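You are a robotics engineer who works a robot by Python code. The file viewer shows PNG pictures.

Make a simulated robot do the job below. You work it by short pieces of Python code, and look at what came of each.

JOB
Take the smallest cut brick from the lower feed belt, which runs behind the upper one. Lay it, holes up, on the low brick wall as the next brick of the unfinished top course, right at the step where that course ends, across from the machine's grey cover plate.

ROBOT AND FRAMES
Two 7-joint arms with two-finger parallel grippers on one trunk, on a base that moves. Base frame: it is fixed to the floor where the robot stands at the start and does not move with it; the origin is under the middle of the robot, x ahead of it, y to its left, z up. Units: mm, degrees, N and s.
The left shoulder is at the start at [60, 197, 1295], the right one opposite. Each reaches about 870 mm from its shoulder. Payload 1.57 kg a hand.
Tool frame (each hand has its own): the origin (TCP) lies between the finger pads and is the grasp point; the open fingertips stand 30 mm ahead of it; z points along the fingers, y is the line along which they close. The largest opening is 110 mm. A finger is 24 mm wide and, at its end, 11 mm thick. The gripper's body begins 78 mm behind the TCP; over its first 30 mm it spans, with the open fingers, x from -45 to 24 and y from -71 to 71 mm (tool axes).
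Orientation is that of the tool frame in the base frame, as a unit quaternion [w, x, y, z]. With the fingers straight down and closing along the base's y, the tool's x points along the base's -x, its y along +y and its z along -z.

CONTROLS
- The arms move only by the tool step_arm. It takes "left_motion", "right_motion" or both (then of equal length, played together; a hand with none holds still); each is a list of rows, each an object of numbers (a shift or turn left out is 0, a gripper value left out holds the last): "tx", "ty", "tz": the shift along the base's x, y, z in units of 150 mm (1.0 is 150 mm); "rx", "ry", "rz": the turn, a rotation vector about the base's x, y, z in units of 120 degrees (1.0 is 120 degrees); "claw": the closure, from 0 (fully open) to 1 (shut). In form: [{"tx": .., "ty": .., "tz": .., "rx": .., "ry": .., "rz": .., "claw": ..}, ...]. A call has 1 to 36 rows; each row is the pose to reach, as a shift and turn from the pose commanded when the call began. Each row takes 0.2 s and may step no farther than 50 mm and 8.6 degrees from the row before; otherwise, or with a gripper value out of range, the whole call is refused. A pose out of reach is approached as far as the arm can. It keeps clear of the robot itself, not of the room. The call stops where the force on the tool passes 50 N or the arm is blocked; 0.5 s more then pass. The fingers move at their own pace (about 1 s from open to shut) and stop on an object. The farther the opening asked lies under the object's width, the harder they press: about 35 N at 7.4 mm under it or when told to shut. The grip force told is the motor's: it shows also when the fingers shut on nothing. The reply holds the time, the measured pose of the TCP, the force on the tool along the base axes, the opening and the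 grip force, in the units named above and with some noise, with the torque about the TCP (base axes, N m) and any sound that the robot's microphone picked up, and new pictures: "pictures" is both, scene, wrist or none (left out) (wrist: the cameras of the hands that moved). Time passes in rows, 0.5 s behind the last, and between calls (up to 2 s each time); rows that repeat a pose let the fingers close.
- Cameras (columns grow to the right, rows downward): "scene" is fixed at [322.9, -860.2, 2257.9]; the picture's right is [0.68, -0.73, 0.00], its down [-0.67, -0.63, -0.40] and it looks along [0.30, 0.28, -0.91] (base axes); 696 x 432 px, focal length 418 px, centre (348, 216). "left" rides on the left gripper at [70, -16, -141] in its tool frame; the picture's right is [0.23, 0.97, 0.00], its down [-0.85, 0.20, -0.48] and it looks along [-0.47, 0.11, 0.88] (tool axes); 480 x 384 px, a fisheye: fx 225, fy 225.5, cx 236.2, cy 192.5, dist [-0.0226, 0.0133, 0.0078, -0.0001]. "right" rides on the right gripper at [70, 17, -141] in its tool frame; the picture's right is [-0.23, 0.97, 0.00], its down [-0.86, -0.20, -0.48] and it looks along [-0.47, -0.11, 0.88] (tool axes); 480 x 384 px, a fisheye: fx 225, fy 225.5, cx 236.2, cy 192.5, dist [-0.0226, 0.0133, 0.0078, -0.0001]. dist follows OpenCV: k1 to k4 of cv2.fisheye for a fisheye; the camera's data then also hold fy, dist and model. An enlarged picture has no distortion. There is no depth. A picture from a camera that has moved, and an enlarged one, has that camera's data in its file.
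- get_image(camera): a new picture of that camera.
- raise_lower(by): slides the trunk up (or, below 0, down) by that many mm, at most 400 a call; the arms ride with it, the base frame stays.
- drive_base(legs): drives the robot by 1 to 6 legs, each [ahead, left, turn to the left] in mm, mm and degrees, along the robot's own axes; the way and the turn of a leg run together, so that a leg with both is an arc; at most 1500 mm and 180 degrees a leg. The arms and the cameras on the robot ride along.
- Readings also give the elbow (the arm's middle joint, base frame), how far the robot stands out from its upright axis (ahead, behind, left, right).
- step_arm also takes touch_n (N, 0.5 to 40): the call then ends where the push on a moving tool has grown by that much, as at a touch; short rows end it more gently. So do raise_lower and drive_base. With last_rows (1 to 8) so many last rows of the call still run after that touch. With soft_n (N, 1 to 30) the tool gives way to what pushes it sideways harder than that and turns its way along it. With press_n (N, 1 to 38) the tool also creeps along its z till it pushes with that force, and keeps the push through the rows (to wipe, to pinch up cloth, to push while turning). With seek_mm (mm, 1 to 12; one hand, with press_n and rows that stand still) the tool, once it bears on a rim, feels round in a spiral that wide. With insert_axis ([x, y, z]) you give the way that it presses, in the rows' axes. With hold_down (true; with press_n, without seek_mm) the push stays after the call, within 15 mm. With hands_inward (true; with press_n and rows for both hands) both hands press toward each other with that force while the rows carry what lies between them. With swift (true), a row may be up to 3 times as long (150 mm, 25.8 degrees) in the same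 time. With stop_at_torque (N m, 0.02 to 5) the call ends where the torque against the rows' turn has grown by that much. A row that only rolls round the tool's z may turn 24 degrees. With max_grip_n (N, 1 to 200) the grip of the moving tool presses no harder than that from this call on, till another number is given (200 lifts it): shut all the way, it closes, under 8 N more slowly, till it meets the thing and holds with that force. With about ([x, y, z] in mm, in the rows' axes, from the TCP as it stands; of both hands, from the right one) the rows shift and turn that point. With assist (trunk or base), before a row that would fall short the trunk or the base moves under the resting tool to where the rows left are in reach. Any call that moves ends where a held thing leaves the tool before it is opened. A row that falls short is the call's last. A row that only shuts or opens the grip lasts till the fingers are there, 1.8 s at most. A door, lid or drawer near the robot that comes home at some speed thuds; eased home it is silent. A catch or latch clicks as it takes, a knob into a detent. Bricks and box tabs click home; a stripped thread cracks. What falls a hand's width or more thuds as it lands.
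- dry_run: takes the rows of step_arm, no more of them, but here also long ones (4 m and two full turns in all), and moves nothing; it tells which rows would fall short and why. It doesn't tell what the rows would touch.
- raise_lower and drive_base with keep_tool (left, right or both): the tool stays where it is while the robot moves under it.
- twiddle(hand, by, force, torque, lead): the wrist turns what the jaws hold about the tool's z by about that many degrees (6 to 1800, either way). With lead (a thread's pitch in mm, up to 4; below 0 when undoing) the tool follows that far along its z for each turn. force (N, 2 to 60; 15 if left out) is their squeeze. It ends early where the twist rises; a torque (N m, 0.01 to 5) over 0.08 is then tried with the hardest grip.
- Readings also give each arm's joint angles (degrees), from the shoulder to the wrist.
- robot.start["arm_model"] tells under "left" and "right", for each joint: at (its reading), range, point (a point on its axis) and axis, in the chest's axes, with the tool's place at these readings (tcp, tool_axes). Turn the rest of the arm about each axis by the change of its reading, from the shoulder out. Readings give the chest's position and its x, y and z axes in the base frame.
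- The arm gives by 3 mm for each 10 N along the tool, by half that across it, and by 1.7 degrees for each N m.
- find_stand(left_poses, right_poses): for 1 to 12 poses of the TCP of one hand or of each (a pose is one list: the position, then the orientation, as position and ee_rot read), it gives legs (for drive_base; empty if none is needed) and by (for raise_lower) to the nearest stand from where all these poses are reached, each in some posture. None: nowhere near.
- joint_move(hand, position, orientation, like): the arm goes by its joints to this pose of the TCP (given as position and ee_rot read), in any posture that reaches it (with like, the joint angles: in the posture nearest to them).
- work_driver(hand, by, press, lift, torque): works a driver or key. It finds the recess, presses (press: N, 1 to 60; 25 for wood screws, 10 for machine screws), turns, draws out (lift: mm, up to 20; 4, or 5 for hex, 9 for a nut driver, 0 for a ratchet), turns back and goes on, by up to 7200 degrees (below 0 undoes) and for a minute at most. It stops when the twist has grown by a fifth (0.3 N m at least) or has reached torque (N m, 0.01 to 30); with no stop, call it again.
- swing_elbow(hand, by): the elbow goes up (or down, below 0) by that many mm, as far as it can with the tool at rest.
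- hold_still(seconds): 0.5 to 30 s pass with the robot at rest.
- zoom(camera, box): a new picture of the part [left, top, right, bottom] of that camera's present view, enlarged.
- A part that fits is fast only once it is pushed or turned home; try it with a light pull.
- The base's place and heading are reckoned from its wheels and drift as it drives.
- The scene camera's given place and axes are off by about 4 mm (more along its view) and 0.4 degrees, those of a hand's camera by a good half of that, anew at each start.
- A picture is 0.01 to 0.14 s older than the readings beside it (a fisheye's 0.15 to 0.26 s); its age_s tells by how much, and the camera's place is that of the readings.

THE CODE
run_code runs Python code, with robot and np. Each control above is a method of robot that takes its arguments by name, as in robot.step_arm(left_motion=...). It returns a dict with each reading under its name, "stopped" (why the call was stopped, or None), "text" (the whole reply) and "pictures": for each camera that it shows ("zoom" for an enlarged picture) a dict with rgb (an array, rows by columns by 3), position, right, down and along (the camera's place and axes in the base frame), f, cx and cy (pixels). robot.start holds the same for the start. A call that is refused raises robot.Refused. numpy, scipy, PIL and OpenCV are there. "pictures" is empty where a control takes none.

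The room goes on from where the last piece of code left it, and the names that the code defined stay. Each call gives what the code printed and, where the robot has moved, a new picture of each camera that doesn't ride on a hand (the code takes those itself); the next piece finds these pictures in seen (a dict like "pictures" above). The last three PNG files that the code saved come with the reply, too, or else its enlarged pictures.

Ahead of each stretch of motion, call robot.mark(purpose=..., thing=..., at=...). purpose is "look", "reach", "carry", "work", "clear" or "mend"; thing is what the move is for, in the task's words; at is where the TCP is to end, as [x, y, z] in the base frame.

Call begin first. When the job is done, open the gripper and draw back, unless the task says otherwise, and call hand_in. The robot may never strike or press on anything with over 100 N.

Request:
begin()

```text
The code runs in /workdir/runs/start0.
time_s: 0.0
left_position: [445.5, 72.5, 1462.0]
left_ee_rot: [-0.001, 0.0, 1.0, 0.0]
left_contact_force: [-0.7, 0.1, -0.4]
left_wrist_torque: [-0.03, 0.0, -0.01]
left_grip_width: 109.8
left_gripper_force: 0.0
left_joint angles: [-16.0, 14.9, 2.6, 58.8, -0.7, 106.3, 18.4]
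left_elbow: [170.1, 162.7, 1585.2]
right_position: [420.4, -306.5, 1496.0]
right_ee_rot: [0.001, 0.0, 1.0, 0.0]
right_contact_force: [0.4, -0.7, -0.6]
right_wrist_torque: [0.0, 0.0, 0.01]
right_grip_width: 109.9
right_gripper_force: 0.1
right_joint angles: [39.7, 13.8, 32.4, 55.4, -7.9, 112.7, -11.0]
right_elbow: [151.2, -245.3, 1590.3]
trunk travel left (down, up): [-790.0, 200.0]
robot x, y, heading: [-1.0, 2.9, 0.2]
stands out: [491.0, 323.0, 306.0, 378.0]
chest position: [2.7, -1.8, 1294.1]
chest axes: [[1.0, 0.0, -0.0018], [0.0, 1.0, 0.0008], [0.0018, -0.0008, 1.0]]
at 0 s; pictures: scene
```

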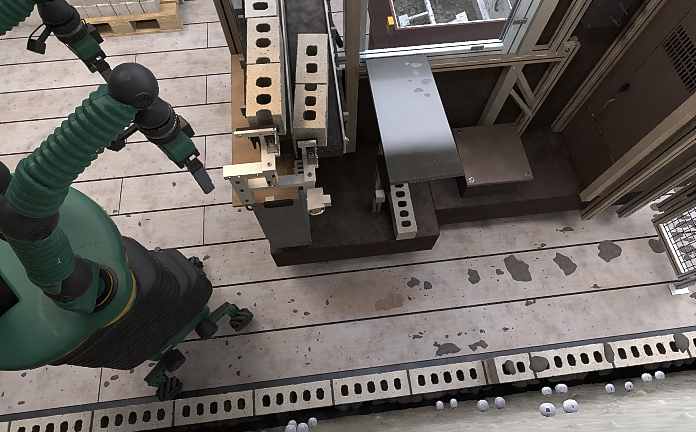

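```python
from PIL import Image
import json
print(robot.start.keys())
print(robot.start['arm_model'])
s=robot.get_image(camera='scene')
print(s['text'])
p=s['pictures']['scene']
print({k:v for k,v in p.items() if k!='rgb'})
Image.fromarray(p['rgb']).resize((1392,864),Image.LANCZOS).save('s.png')
l=robot.get_image(camera='left')['pictures']['left']; r=robot.get_image(camera='right')['pictures']['right']
Image.fromarray(l['rgb']).resize((960,768),Image.LANCZOS).save('l.png')
Image.fromarray(r['rgb']).resize((960,768),Image.LANCZOS).save('r.png')
print({k:v for k,v in l.items() if k!='rgb'})
print({k:v for k,v in r.items() if k!='rgb'})
S0=p;L0=l;R0=r
```

```text
dict_keys(['stopped', 'text', 'time_s', 'left_position', 'left_ee_rot', 'left_contact_force', 'left_wrist_torque', 'left_grip_width', 'left_gripper_force', 'left_joint angles', 'left_elbow', 'right_position', 'right_ee_rot', 'right_contact_force', 'right_wrist_torque', 'right_grip_width', 'right_gripper_force', 'right_joint angles', 'right_elbow', 'trunk travel left (down, up)', 'robot x, y, heading', 'stands out', 'chest position', 'chest axes', 'pictures', 'arm_model'])
{'left': {'at': [-16.03, 14.92, 2.65, 58.79, -0.72, 106.25, 18.39], 'range': [[-129.0, 129.0], [-18.0, 155.0], [-147.0, 147.0], [2.0, 147.0], [-164.0, 164.0], [-115.0, 115.0], [-172.0, 172.0]], 'point': [[57.8, 198.2, -99.1], [57.6, 198.2, 0.9], [80.5, 191.7, 91.0], [166.4, 165.4, 292.2], [247.2, 139.0, 354.2], [438.7, 75.3, 413.6], [438.8, 75.3, 343.6]], 'axis': [[-0.0018, 0.0008, 1.0], [0.2761, 0.9611, -0.0003], [-0.2457, 0.0703, -0.9668], [0.3188, 0.9478, -0.0121], [-0.9103, 0.3025, -0.2826], [0.3154, 0.949, 0.0], [-0.0027, 0.0009, 1.0]], 'slides': [False, False, False, False, False, False, False], 'tcp': [439.3, 75.1, 170.6], 'tool_axes': [[-1.0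, -0.0001, -0.0027], [-0.0001, 1.0, -0.0009], [0.0027, -0.0009, -1.0]]}, 'right': {'at': [39.69, 13.78, 32.45, 55.36, -7.92, 112.66, -11.04], 'range': [[-129.0, 129.0], [-18.0, 155.0], [-147.0, 147.0], [2.0, 147.0], [-164.0, 164.0], [-115.0, 115.0], [-172.0, 172.0]], 'point': [[57.8, -196.2, -98.8], [57.6, -196.1, 1.2], [74.5, -210.2, 91.8], [148.5, -247.1, 296.0], [223.7, -266.8, 366.8], [414.0, -304.1, 448.6], [414.2, -304.1, 378.6]], 'axis': [[0.0018, -0.0008, -1.0], [0.6387, 0.7695, 0.0006], [0.1815, -0.1513, 0.9717], [0.1378, 0.9823, 0.1272], [0.9043, -0.1772, 0.3884], [0.1922, 0.9814, 0.0002], [0.0034, -0.0005, -1.0]], 'slides': [False, False, False, False, False, False, False], 'tcp': [414.8, -304.2, 205.6], 'tool_axes': [[-1.0, 0.0007, -0.0034], [0.0007, 1.0, -0.0005], [0.0034, -0.0005, -1.0]]}}
taken
{'position': array([ 322.9, -860.2, 2257.9]), 'right': array([ 0.6837, -0.7298,  0.    ]), 'down': array([-0.6674, -0.6252, -0.4045]), 'along': array([ 0.2952,  0.2765, -0.9145]), 'f': 417.8, 'cx': 348.0, 'cy': 216.0, 'age_s': 0.033}
{'position': array([ 375.5,   55.5, 1602.1]), 'right': array([-0.2283,  0.9736,  0.0017]), 'down': array([0.8555, 0.1997, 0.4778]), 'along': array([ 0.4648,  0.1106, -0.8785]), 'f': 225.0, 'cx': 236.2, 'cy': 192.5, 'fy': 225.5, 'dist': array([-0.0226,  0.0133,  0.0078, -0.0001]), 'model': 'fisheye', 'age_s': 0.188}
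{'position': array([ 349.6, -290.2, 1637.8]), 'right': array([0.2276, 0.9738, 0.0014]), 'down': array([ 0.8556, -0.2007,  0.4773]), 'along': array([ 0.465 , -0.1074, -0.8788]), 'f': 225.0, 'cx': 236.2, 'cy': 192.5, 'fy': 225.5, 'dist': array([-0.0226,  0.0133,  0.0078, -0.0001]), 'model': 'fisheye', 'age_s': 0.18}
at 0 s; pictures: s.png, l.png, r.png
```

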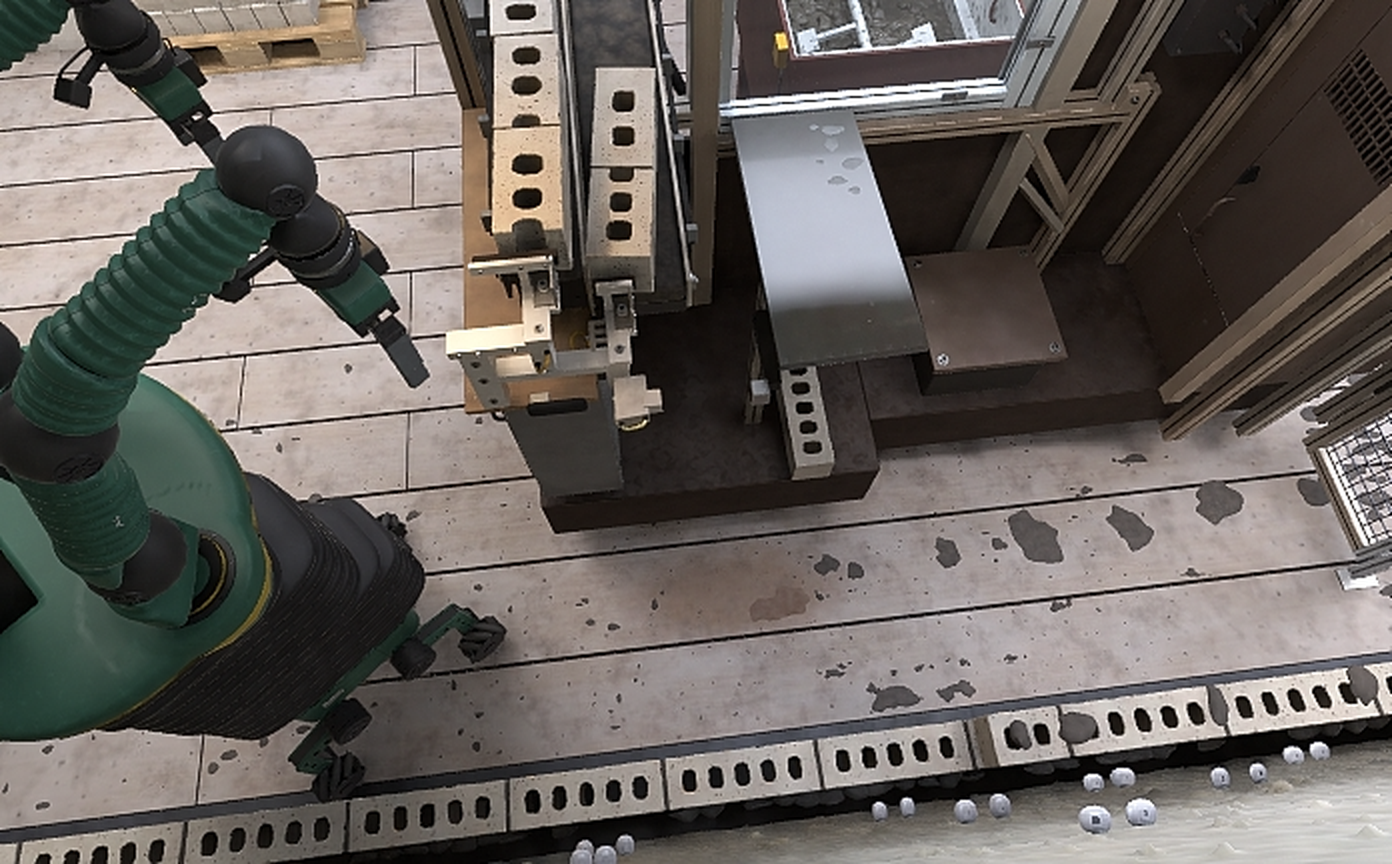

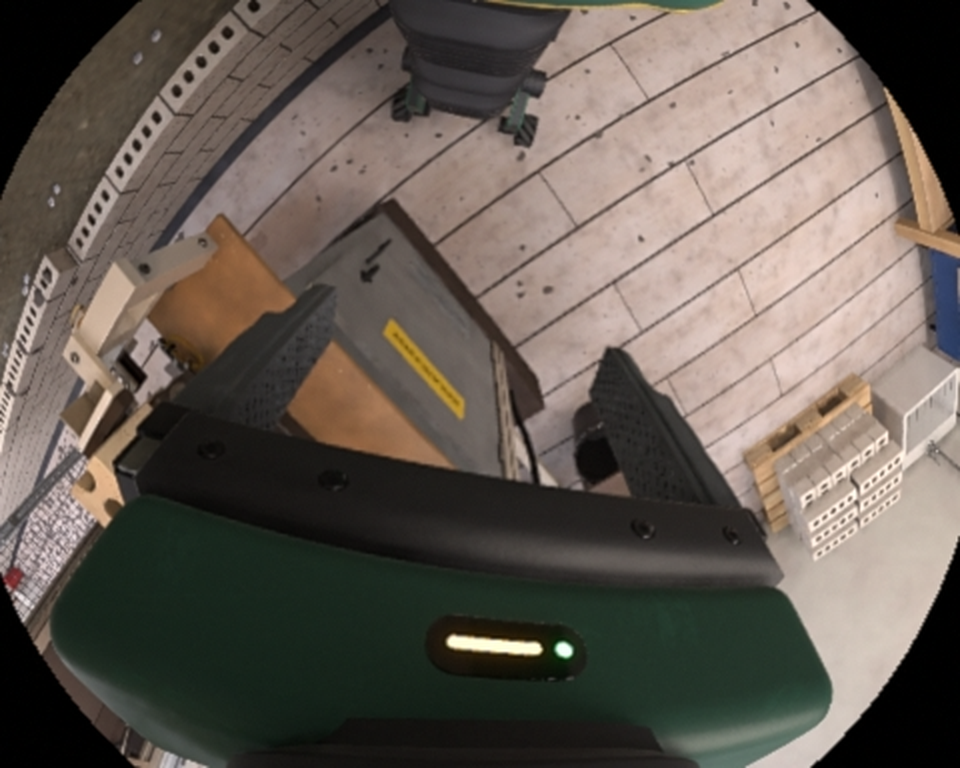

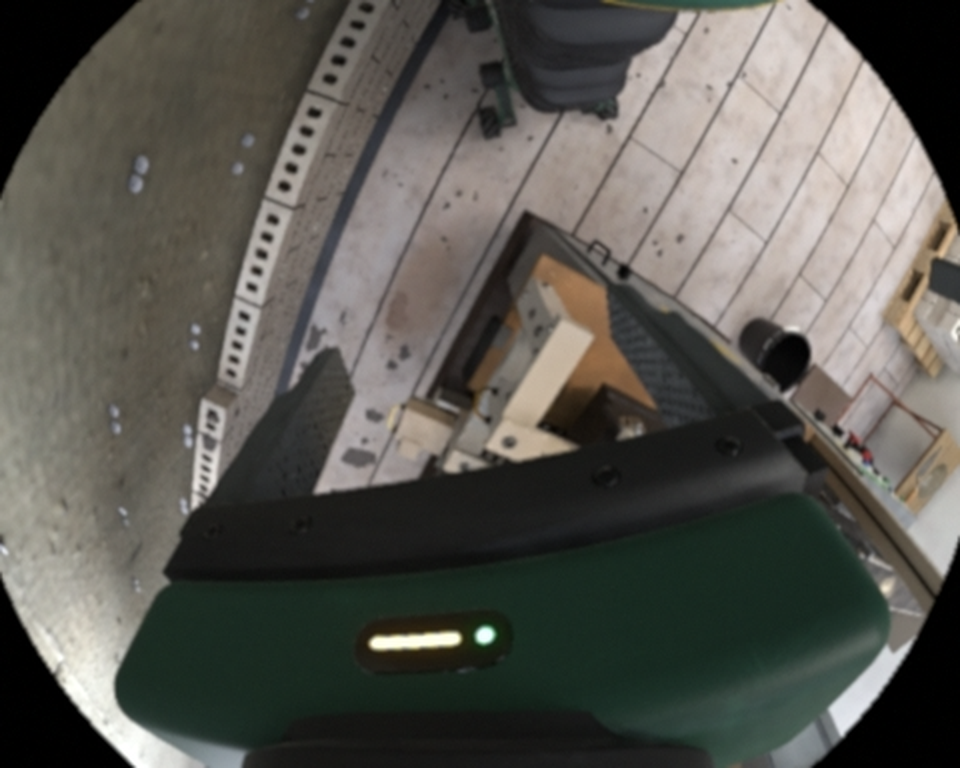

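```python
def Z(cam,box,name,scale=1):
    z=robot.zoom(camera=cam,box=box)['pictures']['zoom']
    im=Image.fromarray(z['rgb'])
    if scale!=1: im=im.resize((int(im.width*scale),int(im.height*scale)),Image.LANCZOS)
    im.save(name)
    print(name,z['rgb'].shape,{k:v for k,v in z.items() if k!='rgb'})
    return z
z1=Z('scene',[250,10,390,170],'z1.png',2)
z2=Z('scene',[440,320,570,410],'z2.png',2)
z3=Z('scene',[210,0,410,240],'z3.png',2)
```

```text
z1.png (432, 696, 3) {'position': array([ 322.9, -860.2, 2257.9]), 'right': array([ 0.6837, -0.7298,  0.    ]), 'down': array([-0.6674, -0.6252, -0.4045]), 'along': array([ 0.2952,  0.2765, -0.9145]), 'f': 1128.1, 'cx': 423.6, 'cy': 556.2, 'age_s': 0.033}
z2.png (432, 696, 3) {'position': array([ 322.9, -860.2, 2257.9]), 'right': array([ 0.6837, -0.7298,  0.    ]), 'down': array([-0.6674, -0.6252, -0.4045]), 'along': array([ 0.2952,  0.2765, -0.9145]), 'f': 2005.5, 'cx': -405.6, 'cy': -499.2, 'age_s': 0.033}
z3.png (432, 696, 3) {'position': array([ 322.9, -860.2, 2257.9]), 'right': array([ 0.6837, -0.7298,  0.    ]), 'down': array([-0.6674, -0.6252, -0.4045]), 'along': array([ 0.2952,  0.2765, -0.9145]), 'f': 752.1, 'cx': 416.4, 'cy': 388.8, 'age_s': 0.033}
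at 0 s; pictures: z1.png, z2.png, z3.png
```

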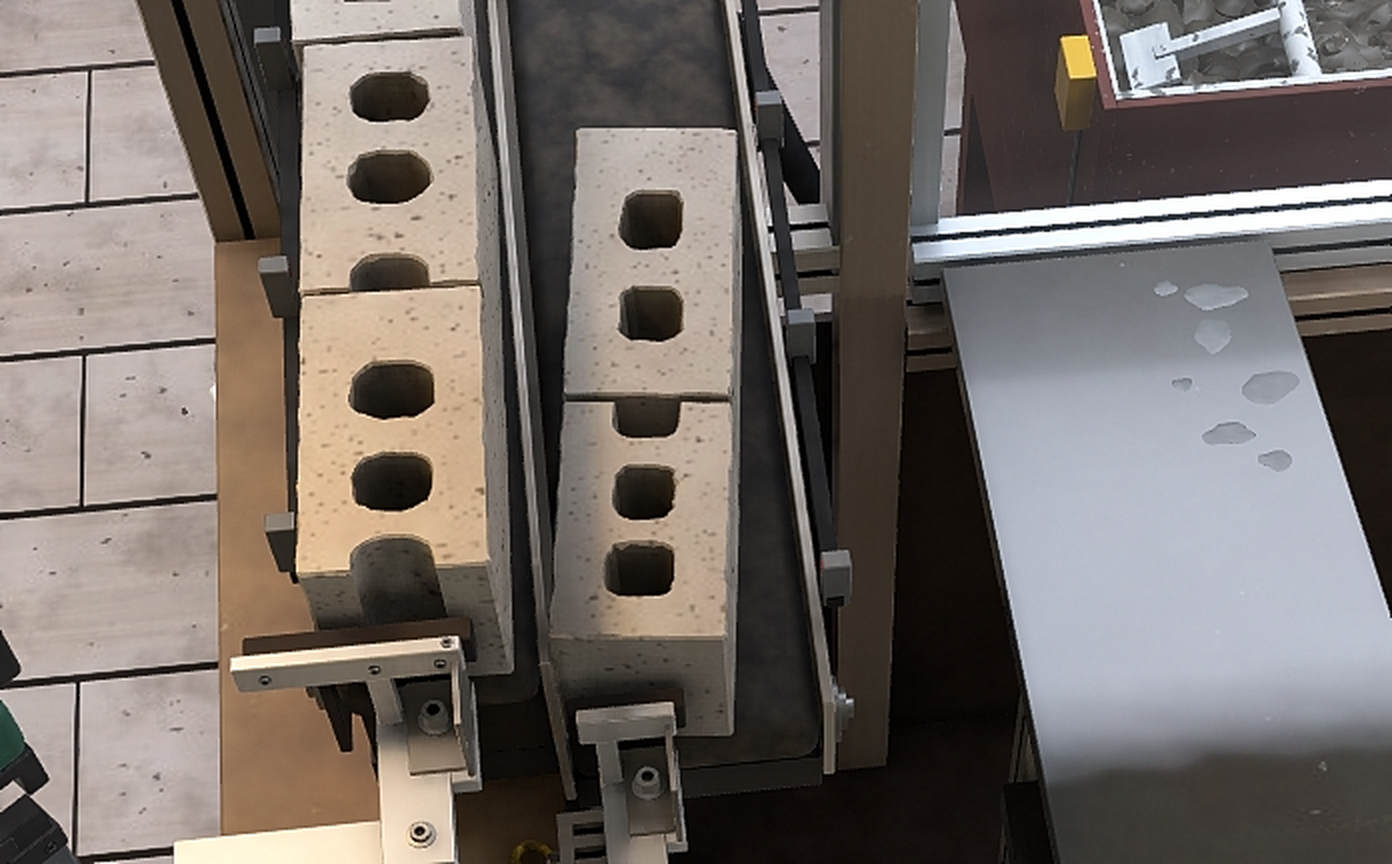

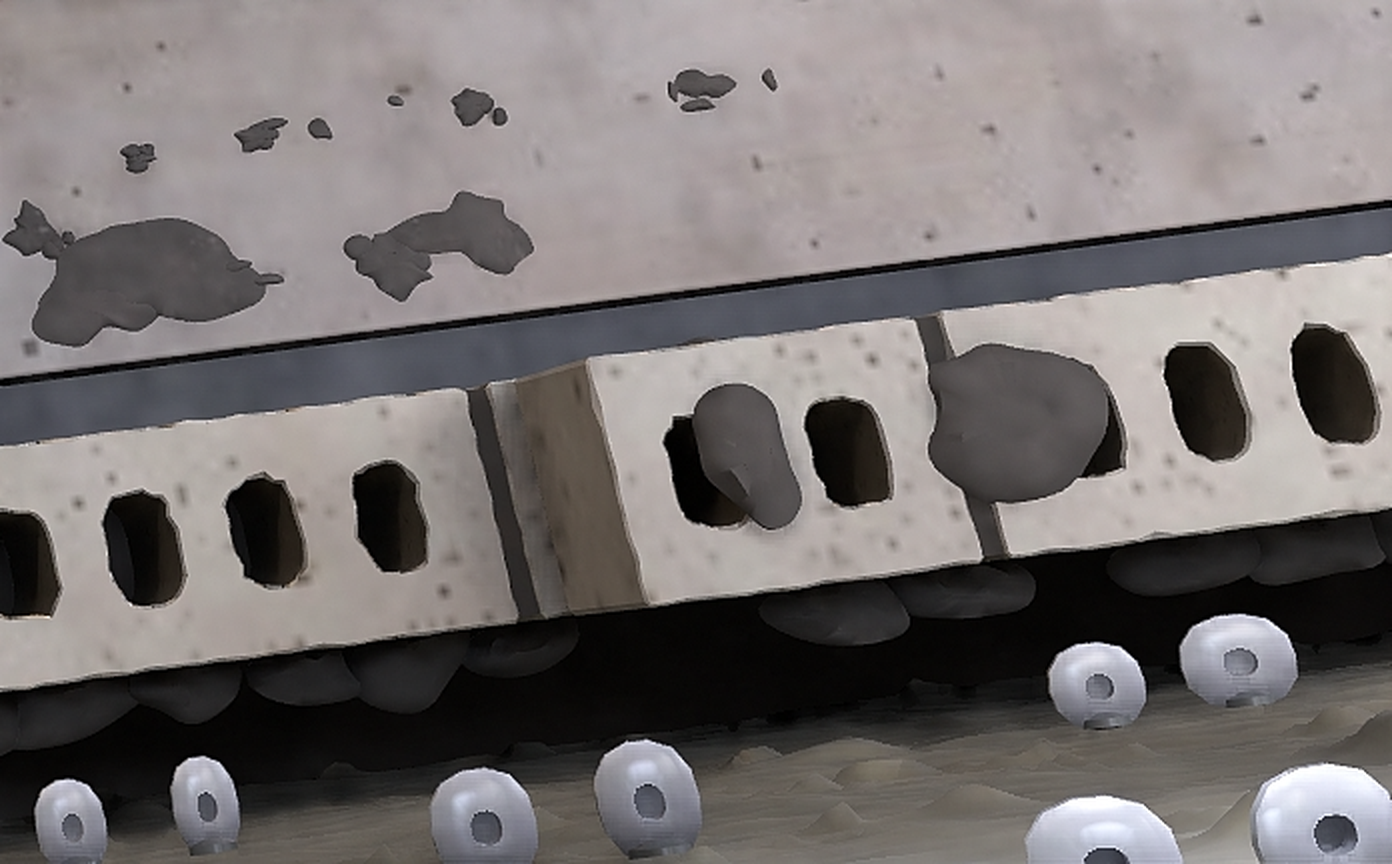

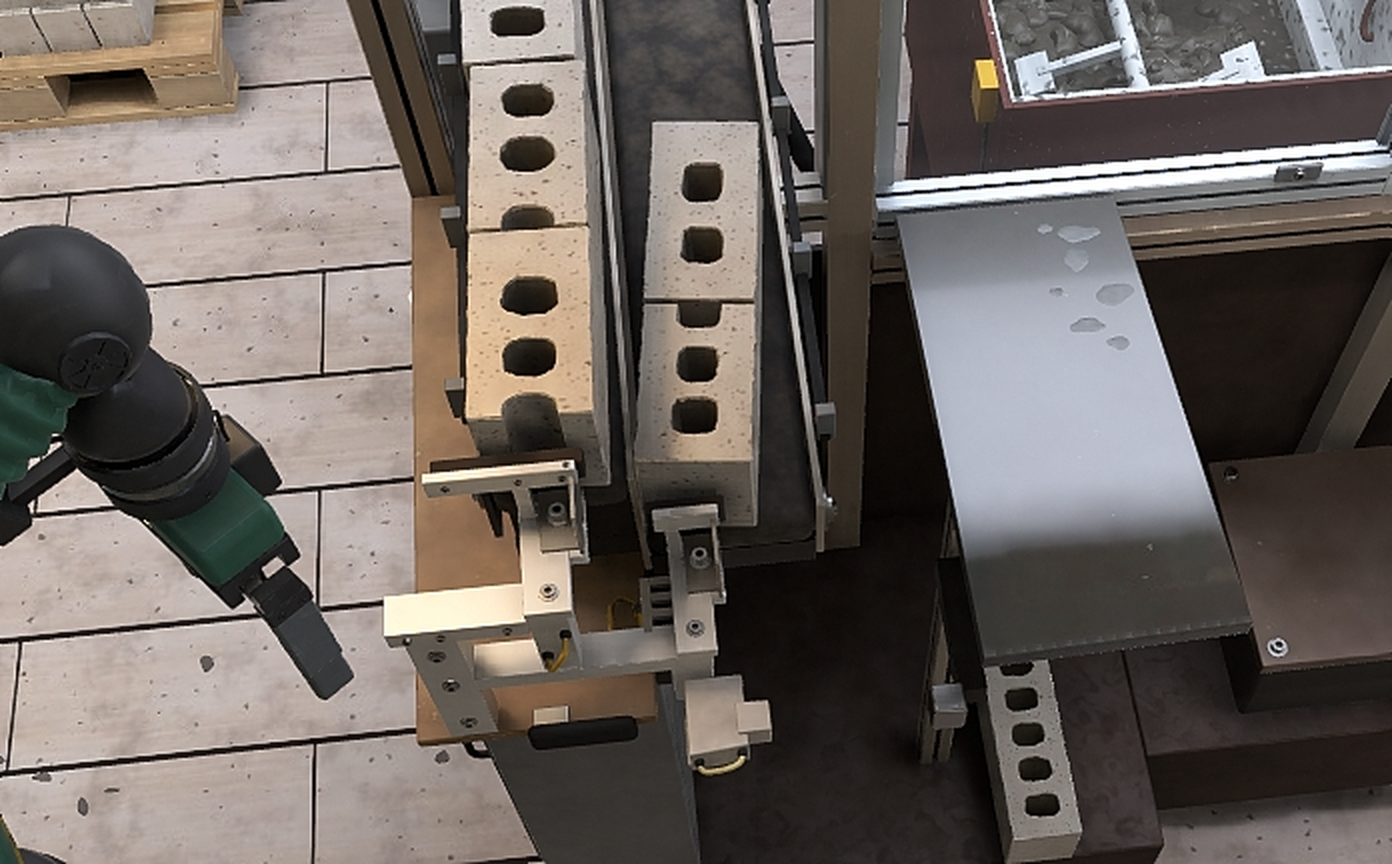

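```python
za=Z('scene',[280,25,350,97],'z1.png',2)
zb=Z('scene',[280,78,350,150],'z2.png',2)
zc=Z('right',[70,140,170,260],'z3.png',2)
```

```text
z1.png (432, 696, 3) {'position': array([ 322.9, -860.2, 2257.9]), 'right': array([ 0.6837, -0.7298,  0.    ]), 'down': array([-0.6674, -0.6252, -0.4045]), 'along': array([ 0.2952,  0.2765, -0.9145]), 'f': 2506.9, 'cx': 546.0, 'cy': 1146.0, 'age_s': 0.033}
z2.png (432, 696, 3) {'position': array([ 322.9, -860.2, 2257.9]), 'right': array([ 0.6837, -0.7298,  0.    ]), 'down': array([-0.6674, -0.6252, -0.4045]), 'along': array([ 0.2952,  0.2765, -0.9145]), 'f': 2506.9, 'cx': 546.0, 'cy': 828.0, 'age_s': 0.033}
z3.png (480, 480, 3) {'position': array([ 349.6, -290.2, 1637.8]), 'right': array([0.2276, 0.9738, 0.0014]), 'down': array([ 0.8556, -0.2007,  0.4773]), 'along': array([ 0.465 , -0.1074, -0.8788]), 'f': 699.7, 'cx': 681.7, 'cy': 208.0, 'age_s': 0.18}
at 0 s; pictures: z1.png, z2.png, z3.png
```

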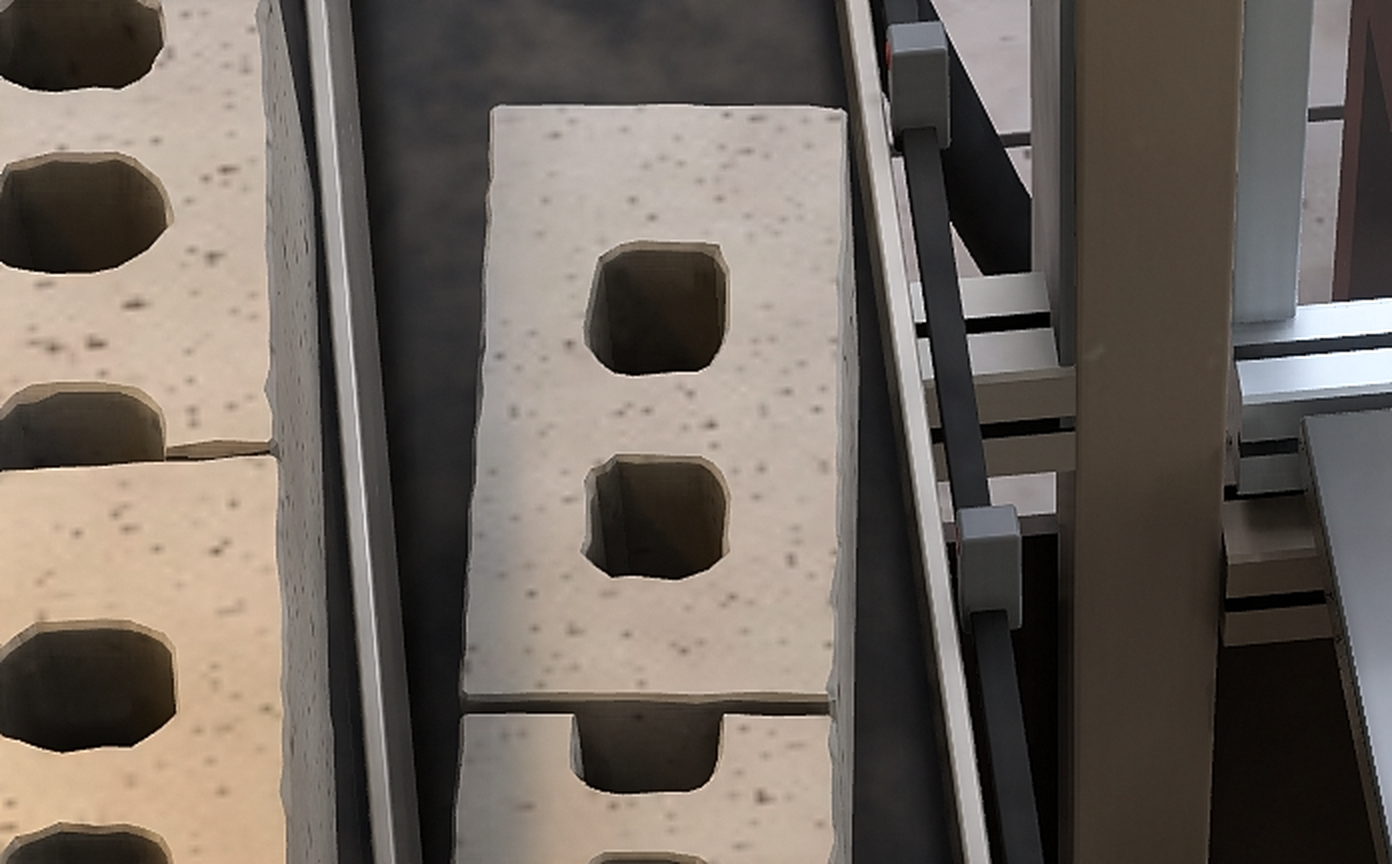

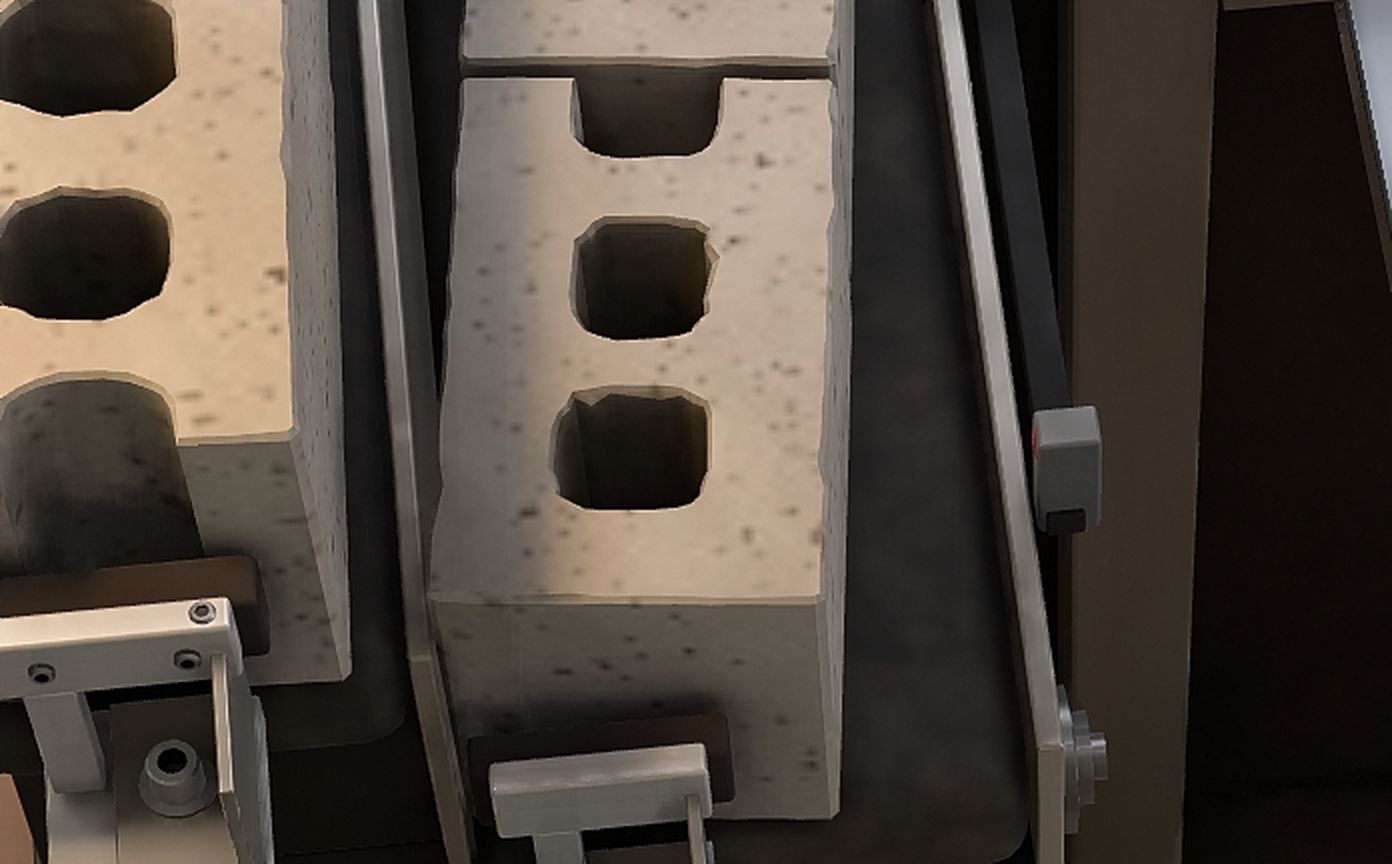

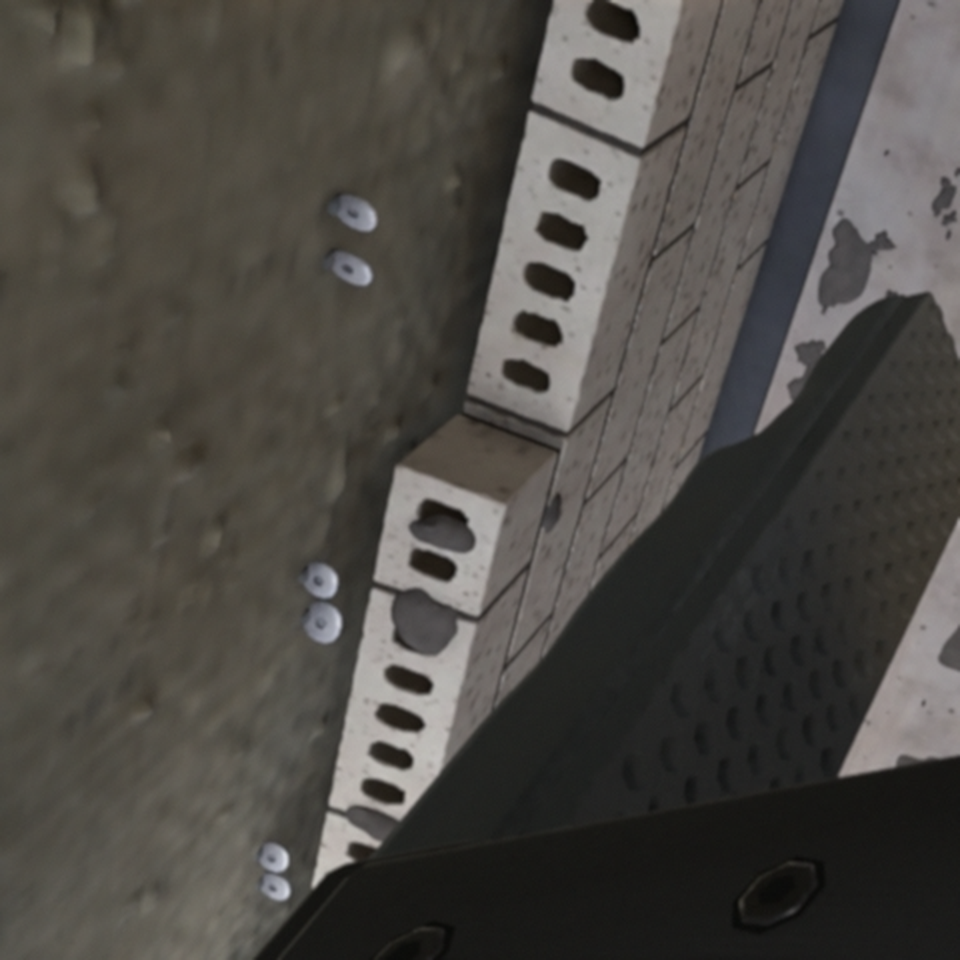

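```python
import cv2
def ray(P,u,v):
    if P.get('model')=='fisheye':
        K=np.array([[P['f'],0,P['cx']],[0,P['fy'],P['cy']],[0,0,1]])
        xy=cv2.fisheye.undistortPoints(np.array([[[u,v]]],float),K,np.array(P['dist']))[0,0]
    else: xy=[(u-P['cx'])/P['f'],(v-P['cy'])/P['f']]
    d=P['right']*xy[0]+P['down']*xy[1]+P['along']
    return np.array(P['position']),d/np.linalg.norm(d)
def tri(*rays):
    A=np.zeros((3,3));b=np.zeros(3)
    for o,d in rays:
        M=np.eye(3)-np.outer(d,d);A+=M;b+=M@o
    x=np.linalg.solve(A,b)
    return x,[round(float(np.linalg.norm(np.cross(x-o,d))),1) for o,d in rays]
def atz(r,z):
    o,d=r;return o+d*(z-o[2])/d[2]
def proj(P,X):
    d=np.array(X)-P['position'];c=np.array([d@P['right'],d@P['down'],d@P['along']])
    if P.get('model')=='fisheye':
        r=np.hypot(c[0],c[1]);th=np.arctan2(r,c[2]);k=P['dist']
        td=th*(1+k[0]*th**2+k[1]*th**4+k[2]*th**6+k[3]*th**8)
        return np.array([P['cx']+P['f']*td*c[0]/r,P['cy']+P['fy']*td*c[1]/r])
    return np.array([P['cx']+P['f']*c[0]/c[2],P['cy']+P['f']*c[1]/c[2]])
def R2(P,u,v): return ray(P,u/2,v/2)
np.set_printoptions(precision=1,suppress=True)
for n,a,b in [('top in',(588,358),(503,503)),('top out',(647,604),(396,466)),('bot in',(517,381),(558,450)),('bot out',(568,612),(467,417)),
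   ('j in',(916,318),(481,614)),('j out',(983,560),(374,580)),('low in',(468,390),(572,430)),('low out',(517,622),(469,396)),('hole',(390,516),(526,375)),('hole2',(265,530),(538,328)),('washer',(648,800),(320,580)),('washer',(485,828),(320,580)),('washer',(648,800),(322,623))]:
    print(n,*tri(R2(z2,*a),R2(zc,*b)))
for z in (1000,1100,1200,1300):
    A=[atz(R2(za,*q),z) for q in [(492,105),(846,108),(831,694),(462,692)]]
    B=[atz(R2(zb,*q),z) for q in [(463,78),(833,80),(820,597),(430,595)]]
    print(z)
    for Q in (A,B):
        print(np.array(Q)[:,:2].tolist().__repr__()[:0],np.mean(Q,0),[round(np.linalg.norm(Q[i]-Q[(i+1)%4]),1) for i in range(4)])
```

```text
top in [  805.3 -1156.7   612.9] [0.4, 0.4]
top out [  748.3 -1224.1   615. ] [2.2, 2.2]
bot in [  806.  -1157.4   518.9] [1.0, 1.0]
bot out [  752.8 -1224.4   514.6] [5.2, 5.2]
j in [  909.7 -1243.1   605.8] [2.1, 2.1]
j out [  849.9 -1309.3   613.2] [2.5, 2.5]
low in [  795.1 -1147.3   502. ] [2.2, 2.2]
low out [  734.9 -1211.9   513.8] [4.2, 4.2]
hole [  729.9 -1151.1   513.6] [1.7, 1.7]
hole2 [  690.4 -1117.2   513.7] [1.4, 1.4]
washer [  713.2 -1212.8   759.9] [57.4, 57.4]
washer [  670.6 -1157.6   819.1] [72.8, 72.8]
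washer [  716.1 -1196.6   800.4] [70.6, 70.6]
1000
 [1131.3   93.  1000. ] [np.float64(120.4), np.float64(253.5), np.float64(117.9), np.float64(254.0)]
 [ 960.8  -68.9 1000. ] [np.float64(117.9), np.float64(198.7), np.float64(118.1), np.float64(198.8)]
1100
 [1067.    17.2 1100. ] [np.float64(110.8), np.float64(233.3), np.float64(108.5), np.float64(233.9)]
 [ 910.1 -131.8 1100. ] [np.float64(108.6), np.float64(182.9), np.float64(108.7), np.float64(183.0)]
1200
 [1002.8  -58.5 1200. ] [np.float64(101.2), np.float64(213.2), np.float64(99.1), np.float64(213.7)]
 [ 859.4 -194.7 1200. ] [np.float64(99.2), np.float64(167.1), np.float64(99.3), np.float64(167.2)]
1300
 [ 938.5 -134.3 1300. ] [np.float64(91.7), np.float64(193.0), np.float64(89.8), np.float64(193.5)]
 [ 808.6 -257.6 1300. ] [np.float64(89.8), np.float64(151.3), np.float64(89.9), np.float64(151.4)]
at 0 s; pictures: none, as the robot has not moved
```

```python
zl=Z('left',[5,150,115,280],'z1.png',2)
zr=Z('right',[185,120,335,250],'z2.png',2)
zs=Z('scene',[215,110,345,220],'z3.png',2)
```

```text
z1.png (480, 480, 3) {'position': array([ 375.5,   55.5, 1602.1]), 'right': array([-0.2,  1. ,  0. ]), 'down': array([0.9, 0.2, 0.5]), 'along': array([ 0.5,  0.1, -0.9]), 'f': 399.4, 'cx': 721.1, 'cy': 165.6, 'age_s': 0.188}
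z2.png (480, 480, 3) {'position': array([ 349.6, -290.2, 1637.8]), 'right': array([0.2, 1. , 0. ]), 'down': array([ 0.9, -0.2,  0.5]), 'along': array([ 0.5, -0.1, -0.9]), 'f': 655.1, 'cx': 157.7, 'cy': 265.5, 'age_s': 0.18}
z3.png (432, 696, 3) {'position': array([ 322.9, -860.2, 2257.9]), 'right': array([ 0.7, -0.7,  0. ]), 'down': array([-0.7, -0.6, -0.4]), 'along': array([ 0.3,  0.3, -0.9]), 'f': 1640.9, 'cx': 615.1, 'cy': 416.3, 'age_s': 0.033}
at 0 s; pictures: z1.png, z2.png, z3.png
```

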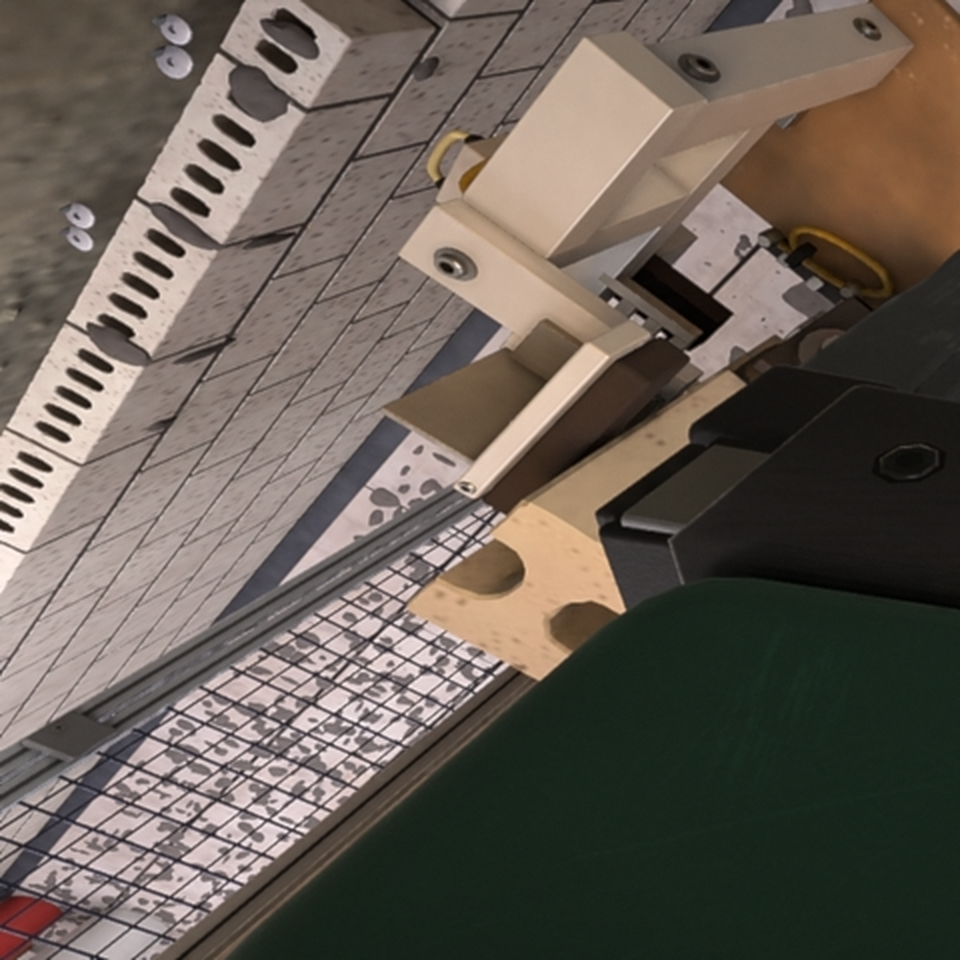

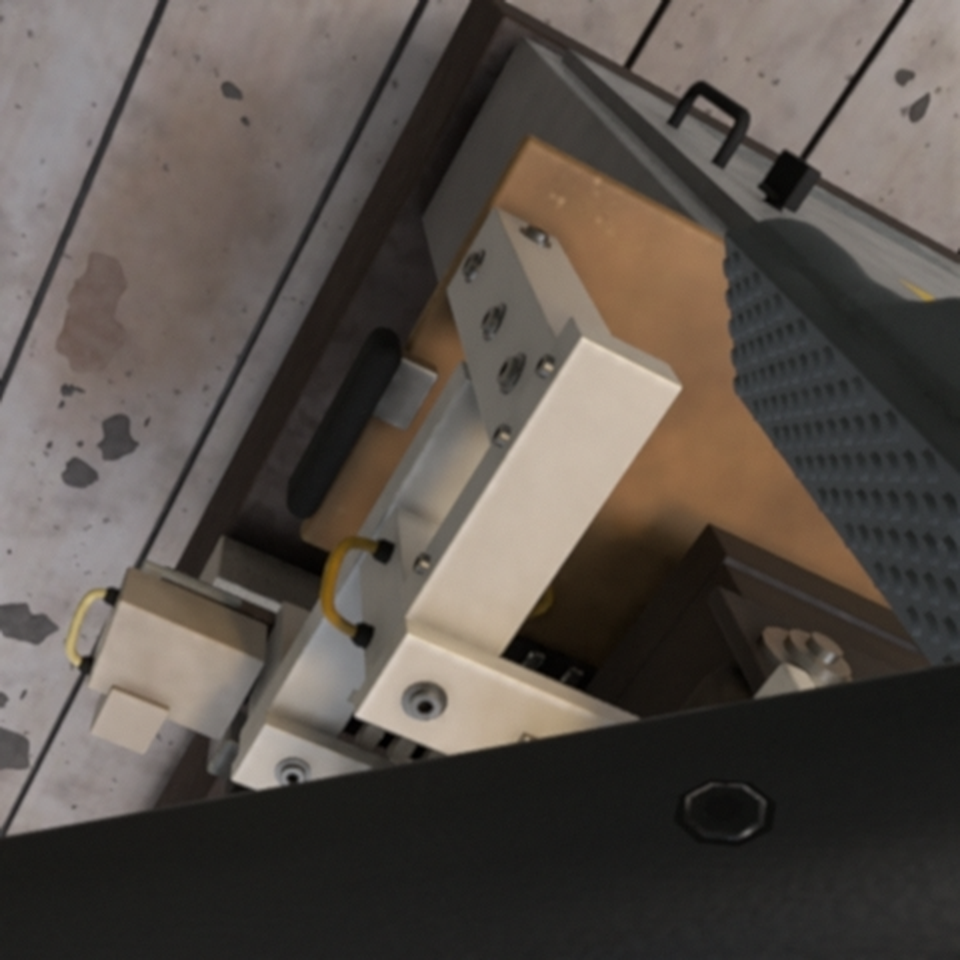

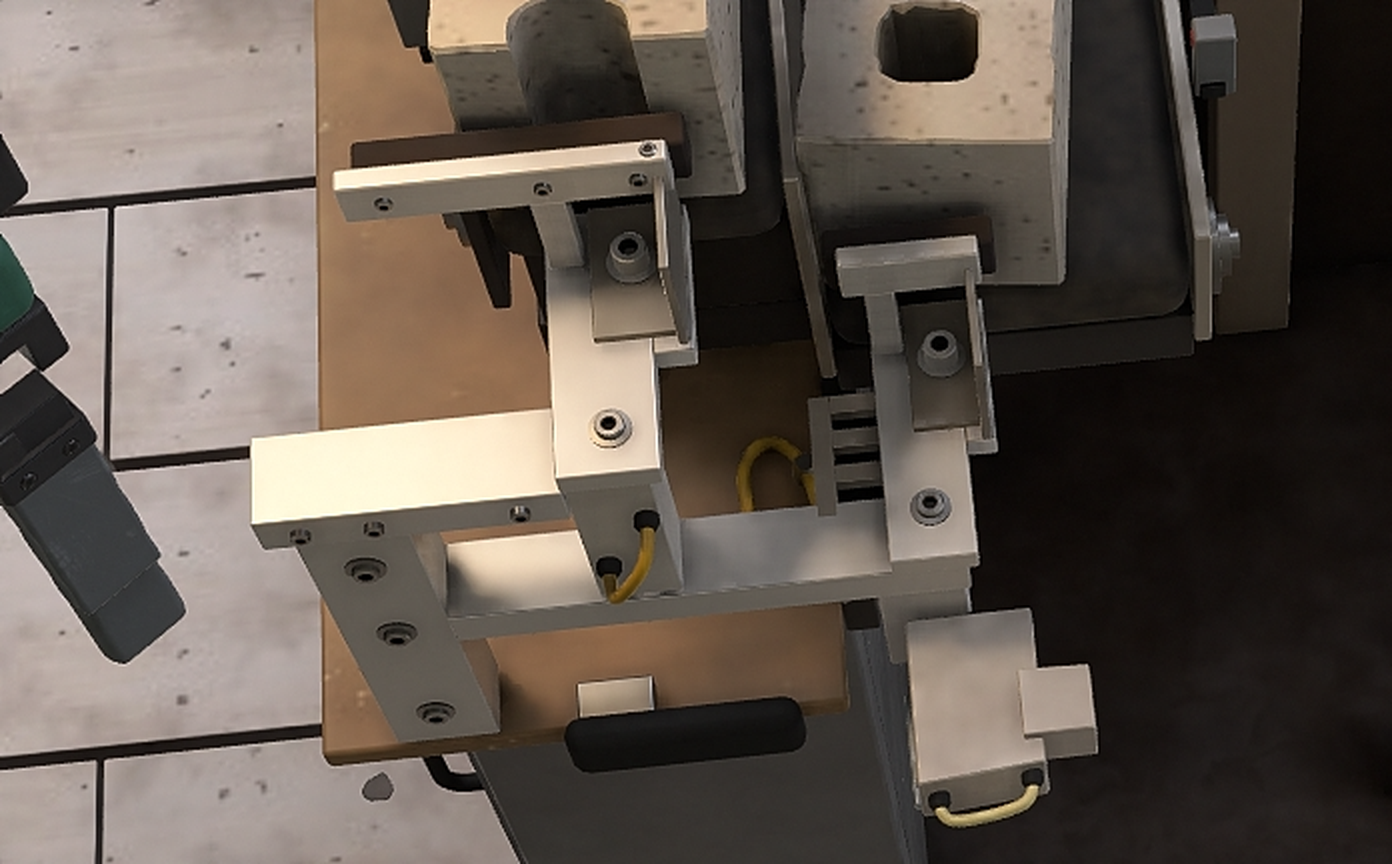

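```python
print('screw up',*tri(R2(zs,609,425),R2(zr,425,703),R2(zl,452,265)))
print('screw low',*tri(R2(zs,930,503),R2(zr,292,776)))
print('beam corner',*tri(R2(zs,252,524),R2(zr,581,339),R2(zl,585,38)))
print('beam corner2',*tri(R2(zs,252,438),R2(zr,681,386),R2(zl,672,108)))
print('stop screw',*tri(R2(zs,647,149),R2(zl,466,488)))
print('upper brick c1',*tri(R2(zs,430,50),R2(zl,526,503)))
print('upper brick c2',*tri(R2(zs,708,30),R2(zl,407,607)))
print('table corner',*tri(R2(zs,326,757),R2(zr,531,138)))
print('wall top in',*tri(R2(z2,588,358),R2(zc,503,503),R2(zl,351,37)))
print('wall j in',*tri(R2(z2,916,318),R2(zc,481,614),R2(zl,308,105)))
print('wall j out',*tri(R2(z2,983,560),R2(zc,374,580),R2(zl,222,47)))
print('bot in',*tri(R2(z2,517,381),R2(zc,558,450),R2(zl,438,27)))
for z in (1200,1250,1300,1350,1400,1450):
    t=atz(R2(zb,820,597),z)
    o,d=R2(zb,836,817)
    x,e=tri((t,np.array([0,0,1.])),(o,d))
    print(z,t,x,e,z-x[2])
```

```text
screw up [ 599.2 -312.6 1297.1] [0.3, 0.7, 0.6]
screw low [ 679.8 -376.7 1217.6] [0.2, 0.2]
beam corner [ 493.7 -246.3 1285.3] [0.4, 0.9, 0.6]
beam corner2 [ 514.9 -220.3 1285.1] [1.0, 1.2, 0.5]
stop screw [ 664.5 -274.7 1352.2] [0.4, 0.4]
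upper brick c1 [ 630.7 -214.9 1383.7] [0.4, 0.4]
upper brick c2 [ 698.  -275.1 1383.4] [0.2, 0.2]
table corner [ 479.2 -230.6 1099.5] [0.1, 0.1]
wall top in [  806.6 -1157.1   611.3] [1.3, 0.8, 1.7]
wall j in [  909.1 -1242.2   608.2] [2.5, 2.0, 1.1]
wall j out [  852.4 -1310.2   610.9] [4.1, 1.3, 3.3]
bot in [  807.5 -1157.6   518.2] [2.2, 0.4, 2.5]
1200 [ 832.1 -288.4 1200. ] [ 831.9 -288.2 1099.7] [0.3, 0.3] 100.33763208560072
1250 [ 808.1 -315.4 1250. ] [ 807.8 -315.2 1154.4] [0.3, 0.3] 95.5953297845515
1300 [ 784.  -342.4 1300. ] [ 783.8 -342.2 1209.1] [0.3, 0.3] 90.85302748350205
1350 [ 759.9 -369.4 1350. ] [ 759.7 -369.3 1263.9] [0.3, 0.3] 86.11072518245305
1400 [ 735.9 -396.5 1400. ] [ 735.7 -396.3 1318.6] [0.2, 0.2] 81.3684228814036
1450 [ 711.8 -423.5 1450. ] [ 711.6 -423.3 1373.4] [0.2, 0.2] 76.62612058035438
at 0 s; pictures: none, as the robot has not moved
```

```python
zt=1304
B=np.array([atz(R2(zb,*q),zt) for q in [(463,78),(833,80),(820,597),(430,595)]])
A=np.array([atz(R2(za,*q),zt) for q in [(492,105),(846,108),(831,694),(462,692)]])
print(B,A)
cB=B.mean(0); ax=(B[0]+B[1]-B[2]-B[3]); ax/=np.linalg.norm(ax); sd=np.array([ax[1],-ax[0],0])
print(cB,np.degrees(np.arctan2(ax[1],ax[0])))
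def loc(X): X=np.array(X)-[cB[0],cB[1],0]; return np.array([X@sd,X@ax,X[2]])
print('B',[loc(x) for x in B]); print('A',[loc(x) for x in A])
U=[atz(R2(z1,*q),1383.5) for q in [(298,573),(487,560),(480,287),(301,294),(303,44),(471,37)]]
print('U',[loc(x) for x in U])
print('U bottom',loc(atz(R2(zb,349,678),1293)))
for z in (1230,1250,1290,1310,1330):
  print('rail mid',z,[loc(atz(R2(zb,*q),z)) for q in [(421,657),(370,5)]], 'rail right',[loc(atz(R2(zb,*q),z)) for q in [(1050,745),(945,5)]])
zg=Z('scene',[110,90,230,200],'z1.png',2)
zh=Z('scene',[10,0,130,100],'z2.png',2)
zi=Z('scene',[262,80,322,152],'z3.png',2)
```

```text
[[ 831.2 -175.8 1304. ]
 [ 891.9 -241.4 1304. ]
 [ 782.1 -344.6 1304. ]
 [ 721.3 -278.9 1304. ]] [[ 974.9  -37.5 1304. ]
 [1036.6 -104.8 1304. ]
 [ 896.4 -236.4 1304. ]
 [ 835.8 -170.7 1304. ]]
[ 806.6 -260.2 1304. ] 43.17528380870009
B [array([ -44.7,   75.7, 1304. ]), array([  44.7,   75. , 1304. ]), array([  44.8,  -75.7, 1304. ]), array([ -44.8,  -75. , 1304. ])]
A [array([ -47.2,  275.1, 1304. ]), array([  44.1,  274. , 1304. ]), array([  44.1,   81.8, 1304. ]), array([ -45.3,   82.5, 1304. ])]
U [array([-153.1,  -96.9, 1383.5]), array([ -64. ,  -89.4, 1383.5]), array([ -78.4,   79.9, 1383.5]), array([-168.4,   75.3, 1383.5]), array([-184.3,  249.9, 1383.5]), array([ -94.6,  255. , 1383.5])]
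U bottom [ -64.   -90.1 1293. ]
rail mid 1230 [array([ -57.8,  -40. , 1230. ]), array([ -82.1,  165.1, 1230. ])] rail right [array([  97. ,  -65.9, 1230. ]), array([  68.8,  165. , 1230. ])]
rail mid 1250 [array([ -54.6,  -54.1, 1250. ]), array([ -78.4,  147.1, 1250. ])] rail right [array([  97.1,  -79.4, 1250. ]), array([  69.5,  147. , 1250. ])]
rail mid 1290 [array([ -48.2,  -82.3, 1290. ]), array([ -71.1,  110.9, 1290. ])] rail right [array([  97.5, -106.6, 1290. ]), array([  71. ,  110.8, 1290. ])]
rail mid 1310 [array([ -45. ,  -96.3, 1310. ]), array([ -67.4,   92.9, 1310. ])] rail right [array([  97.7, -120.2, 1310. ]), array([  71.7,   92.8, 1310. ])]
rail mid 1330 [array([ -41.8, -110.4, 1330. ]), array([ -63.7,   74.8, 1330. ])] rail right [array([  97.9, -133.7, 1330. ]), array([  72.5,   74.7, 1330. ])]
z1.png (432, 696, 3) {'position': array([ 322.9, -860.2, 2257.9]), 'right': array([ 0.7, -0.7,  0. ]), 'down': array([-0.7, -0.6, -0.4]), 'along': array([ 0.3,  0.3, -0.9]), 'f': 1640.9, 'cx': 1047.1, 'cy': 494.8, 'age_s': 0.033}
z2.png (432, 696, 3) {'position': array([ 322.9, -860.2, 2257.9]), 'right': array([ 0.7, -0.7,  0. ]), 'down': array([-0.7, -0.6, -0.4]), 'along': array([ 0.3,  0.3, -0.9]), 'f': 1805.0, 'cx': 1503.4, 'cy': 933.1, 'age_s': 0.033}
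z3.png (432, 696, 3) {'position': array([ 322.9, -860.2, 2257.9]), 'right': array([ 0.7, -0.7,  0. ]), 'down': array([-0.7, -0.6, -0.4]), 'along': array([ 0.3,  0.3, -0.9]), 'f': 2506.9, 'cx': 684.0, 'cy': 816.0, 'age_s': 0.033}
at 0 s; pictures: z1.png, z2.png, z3.png
```

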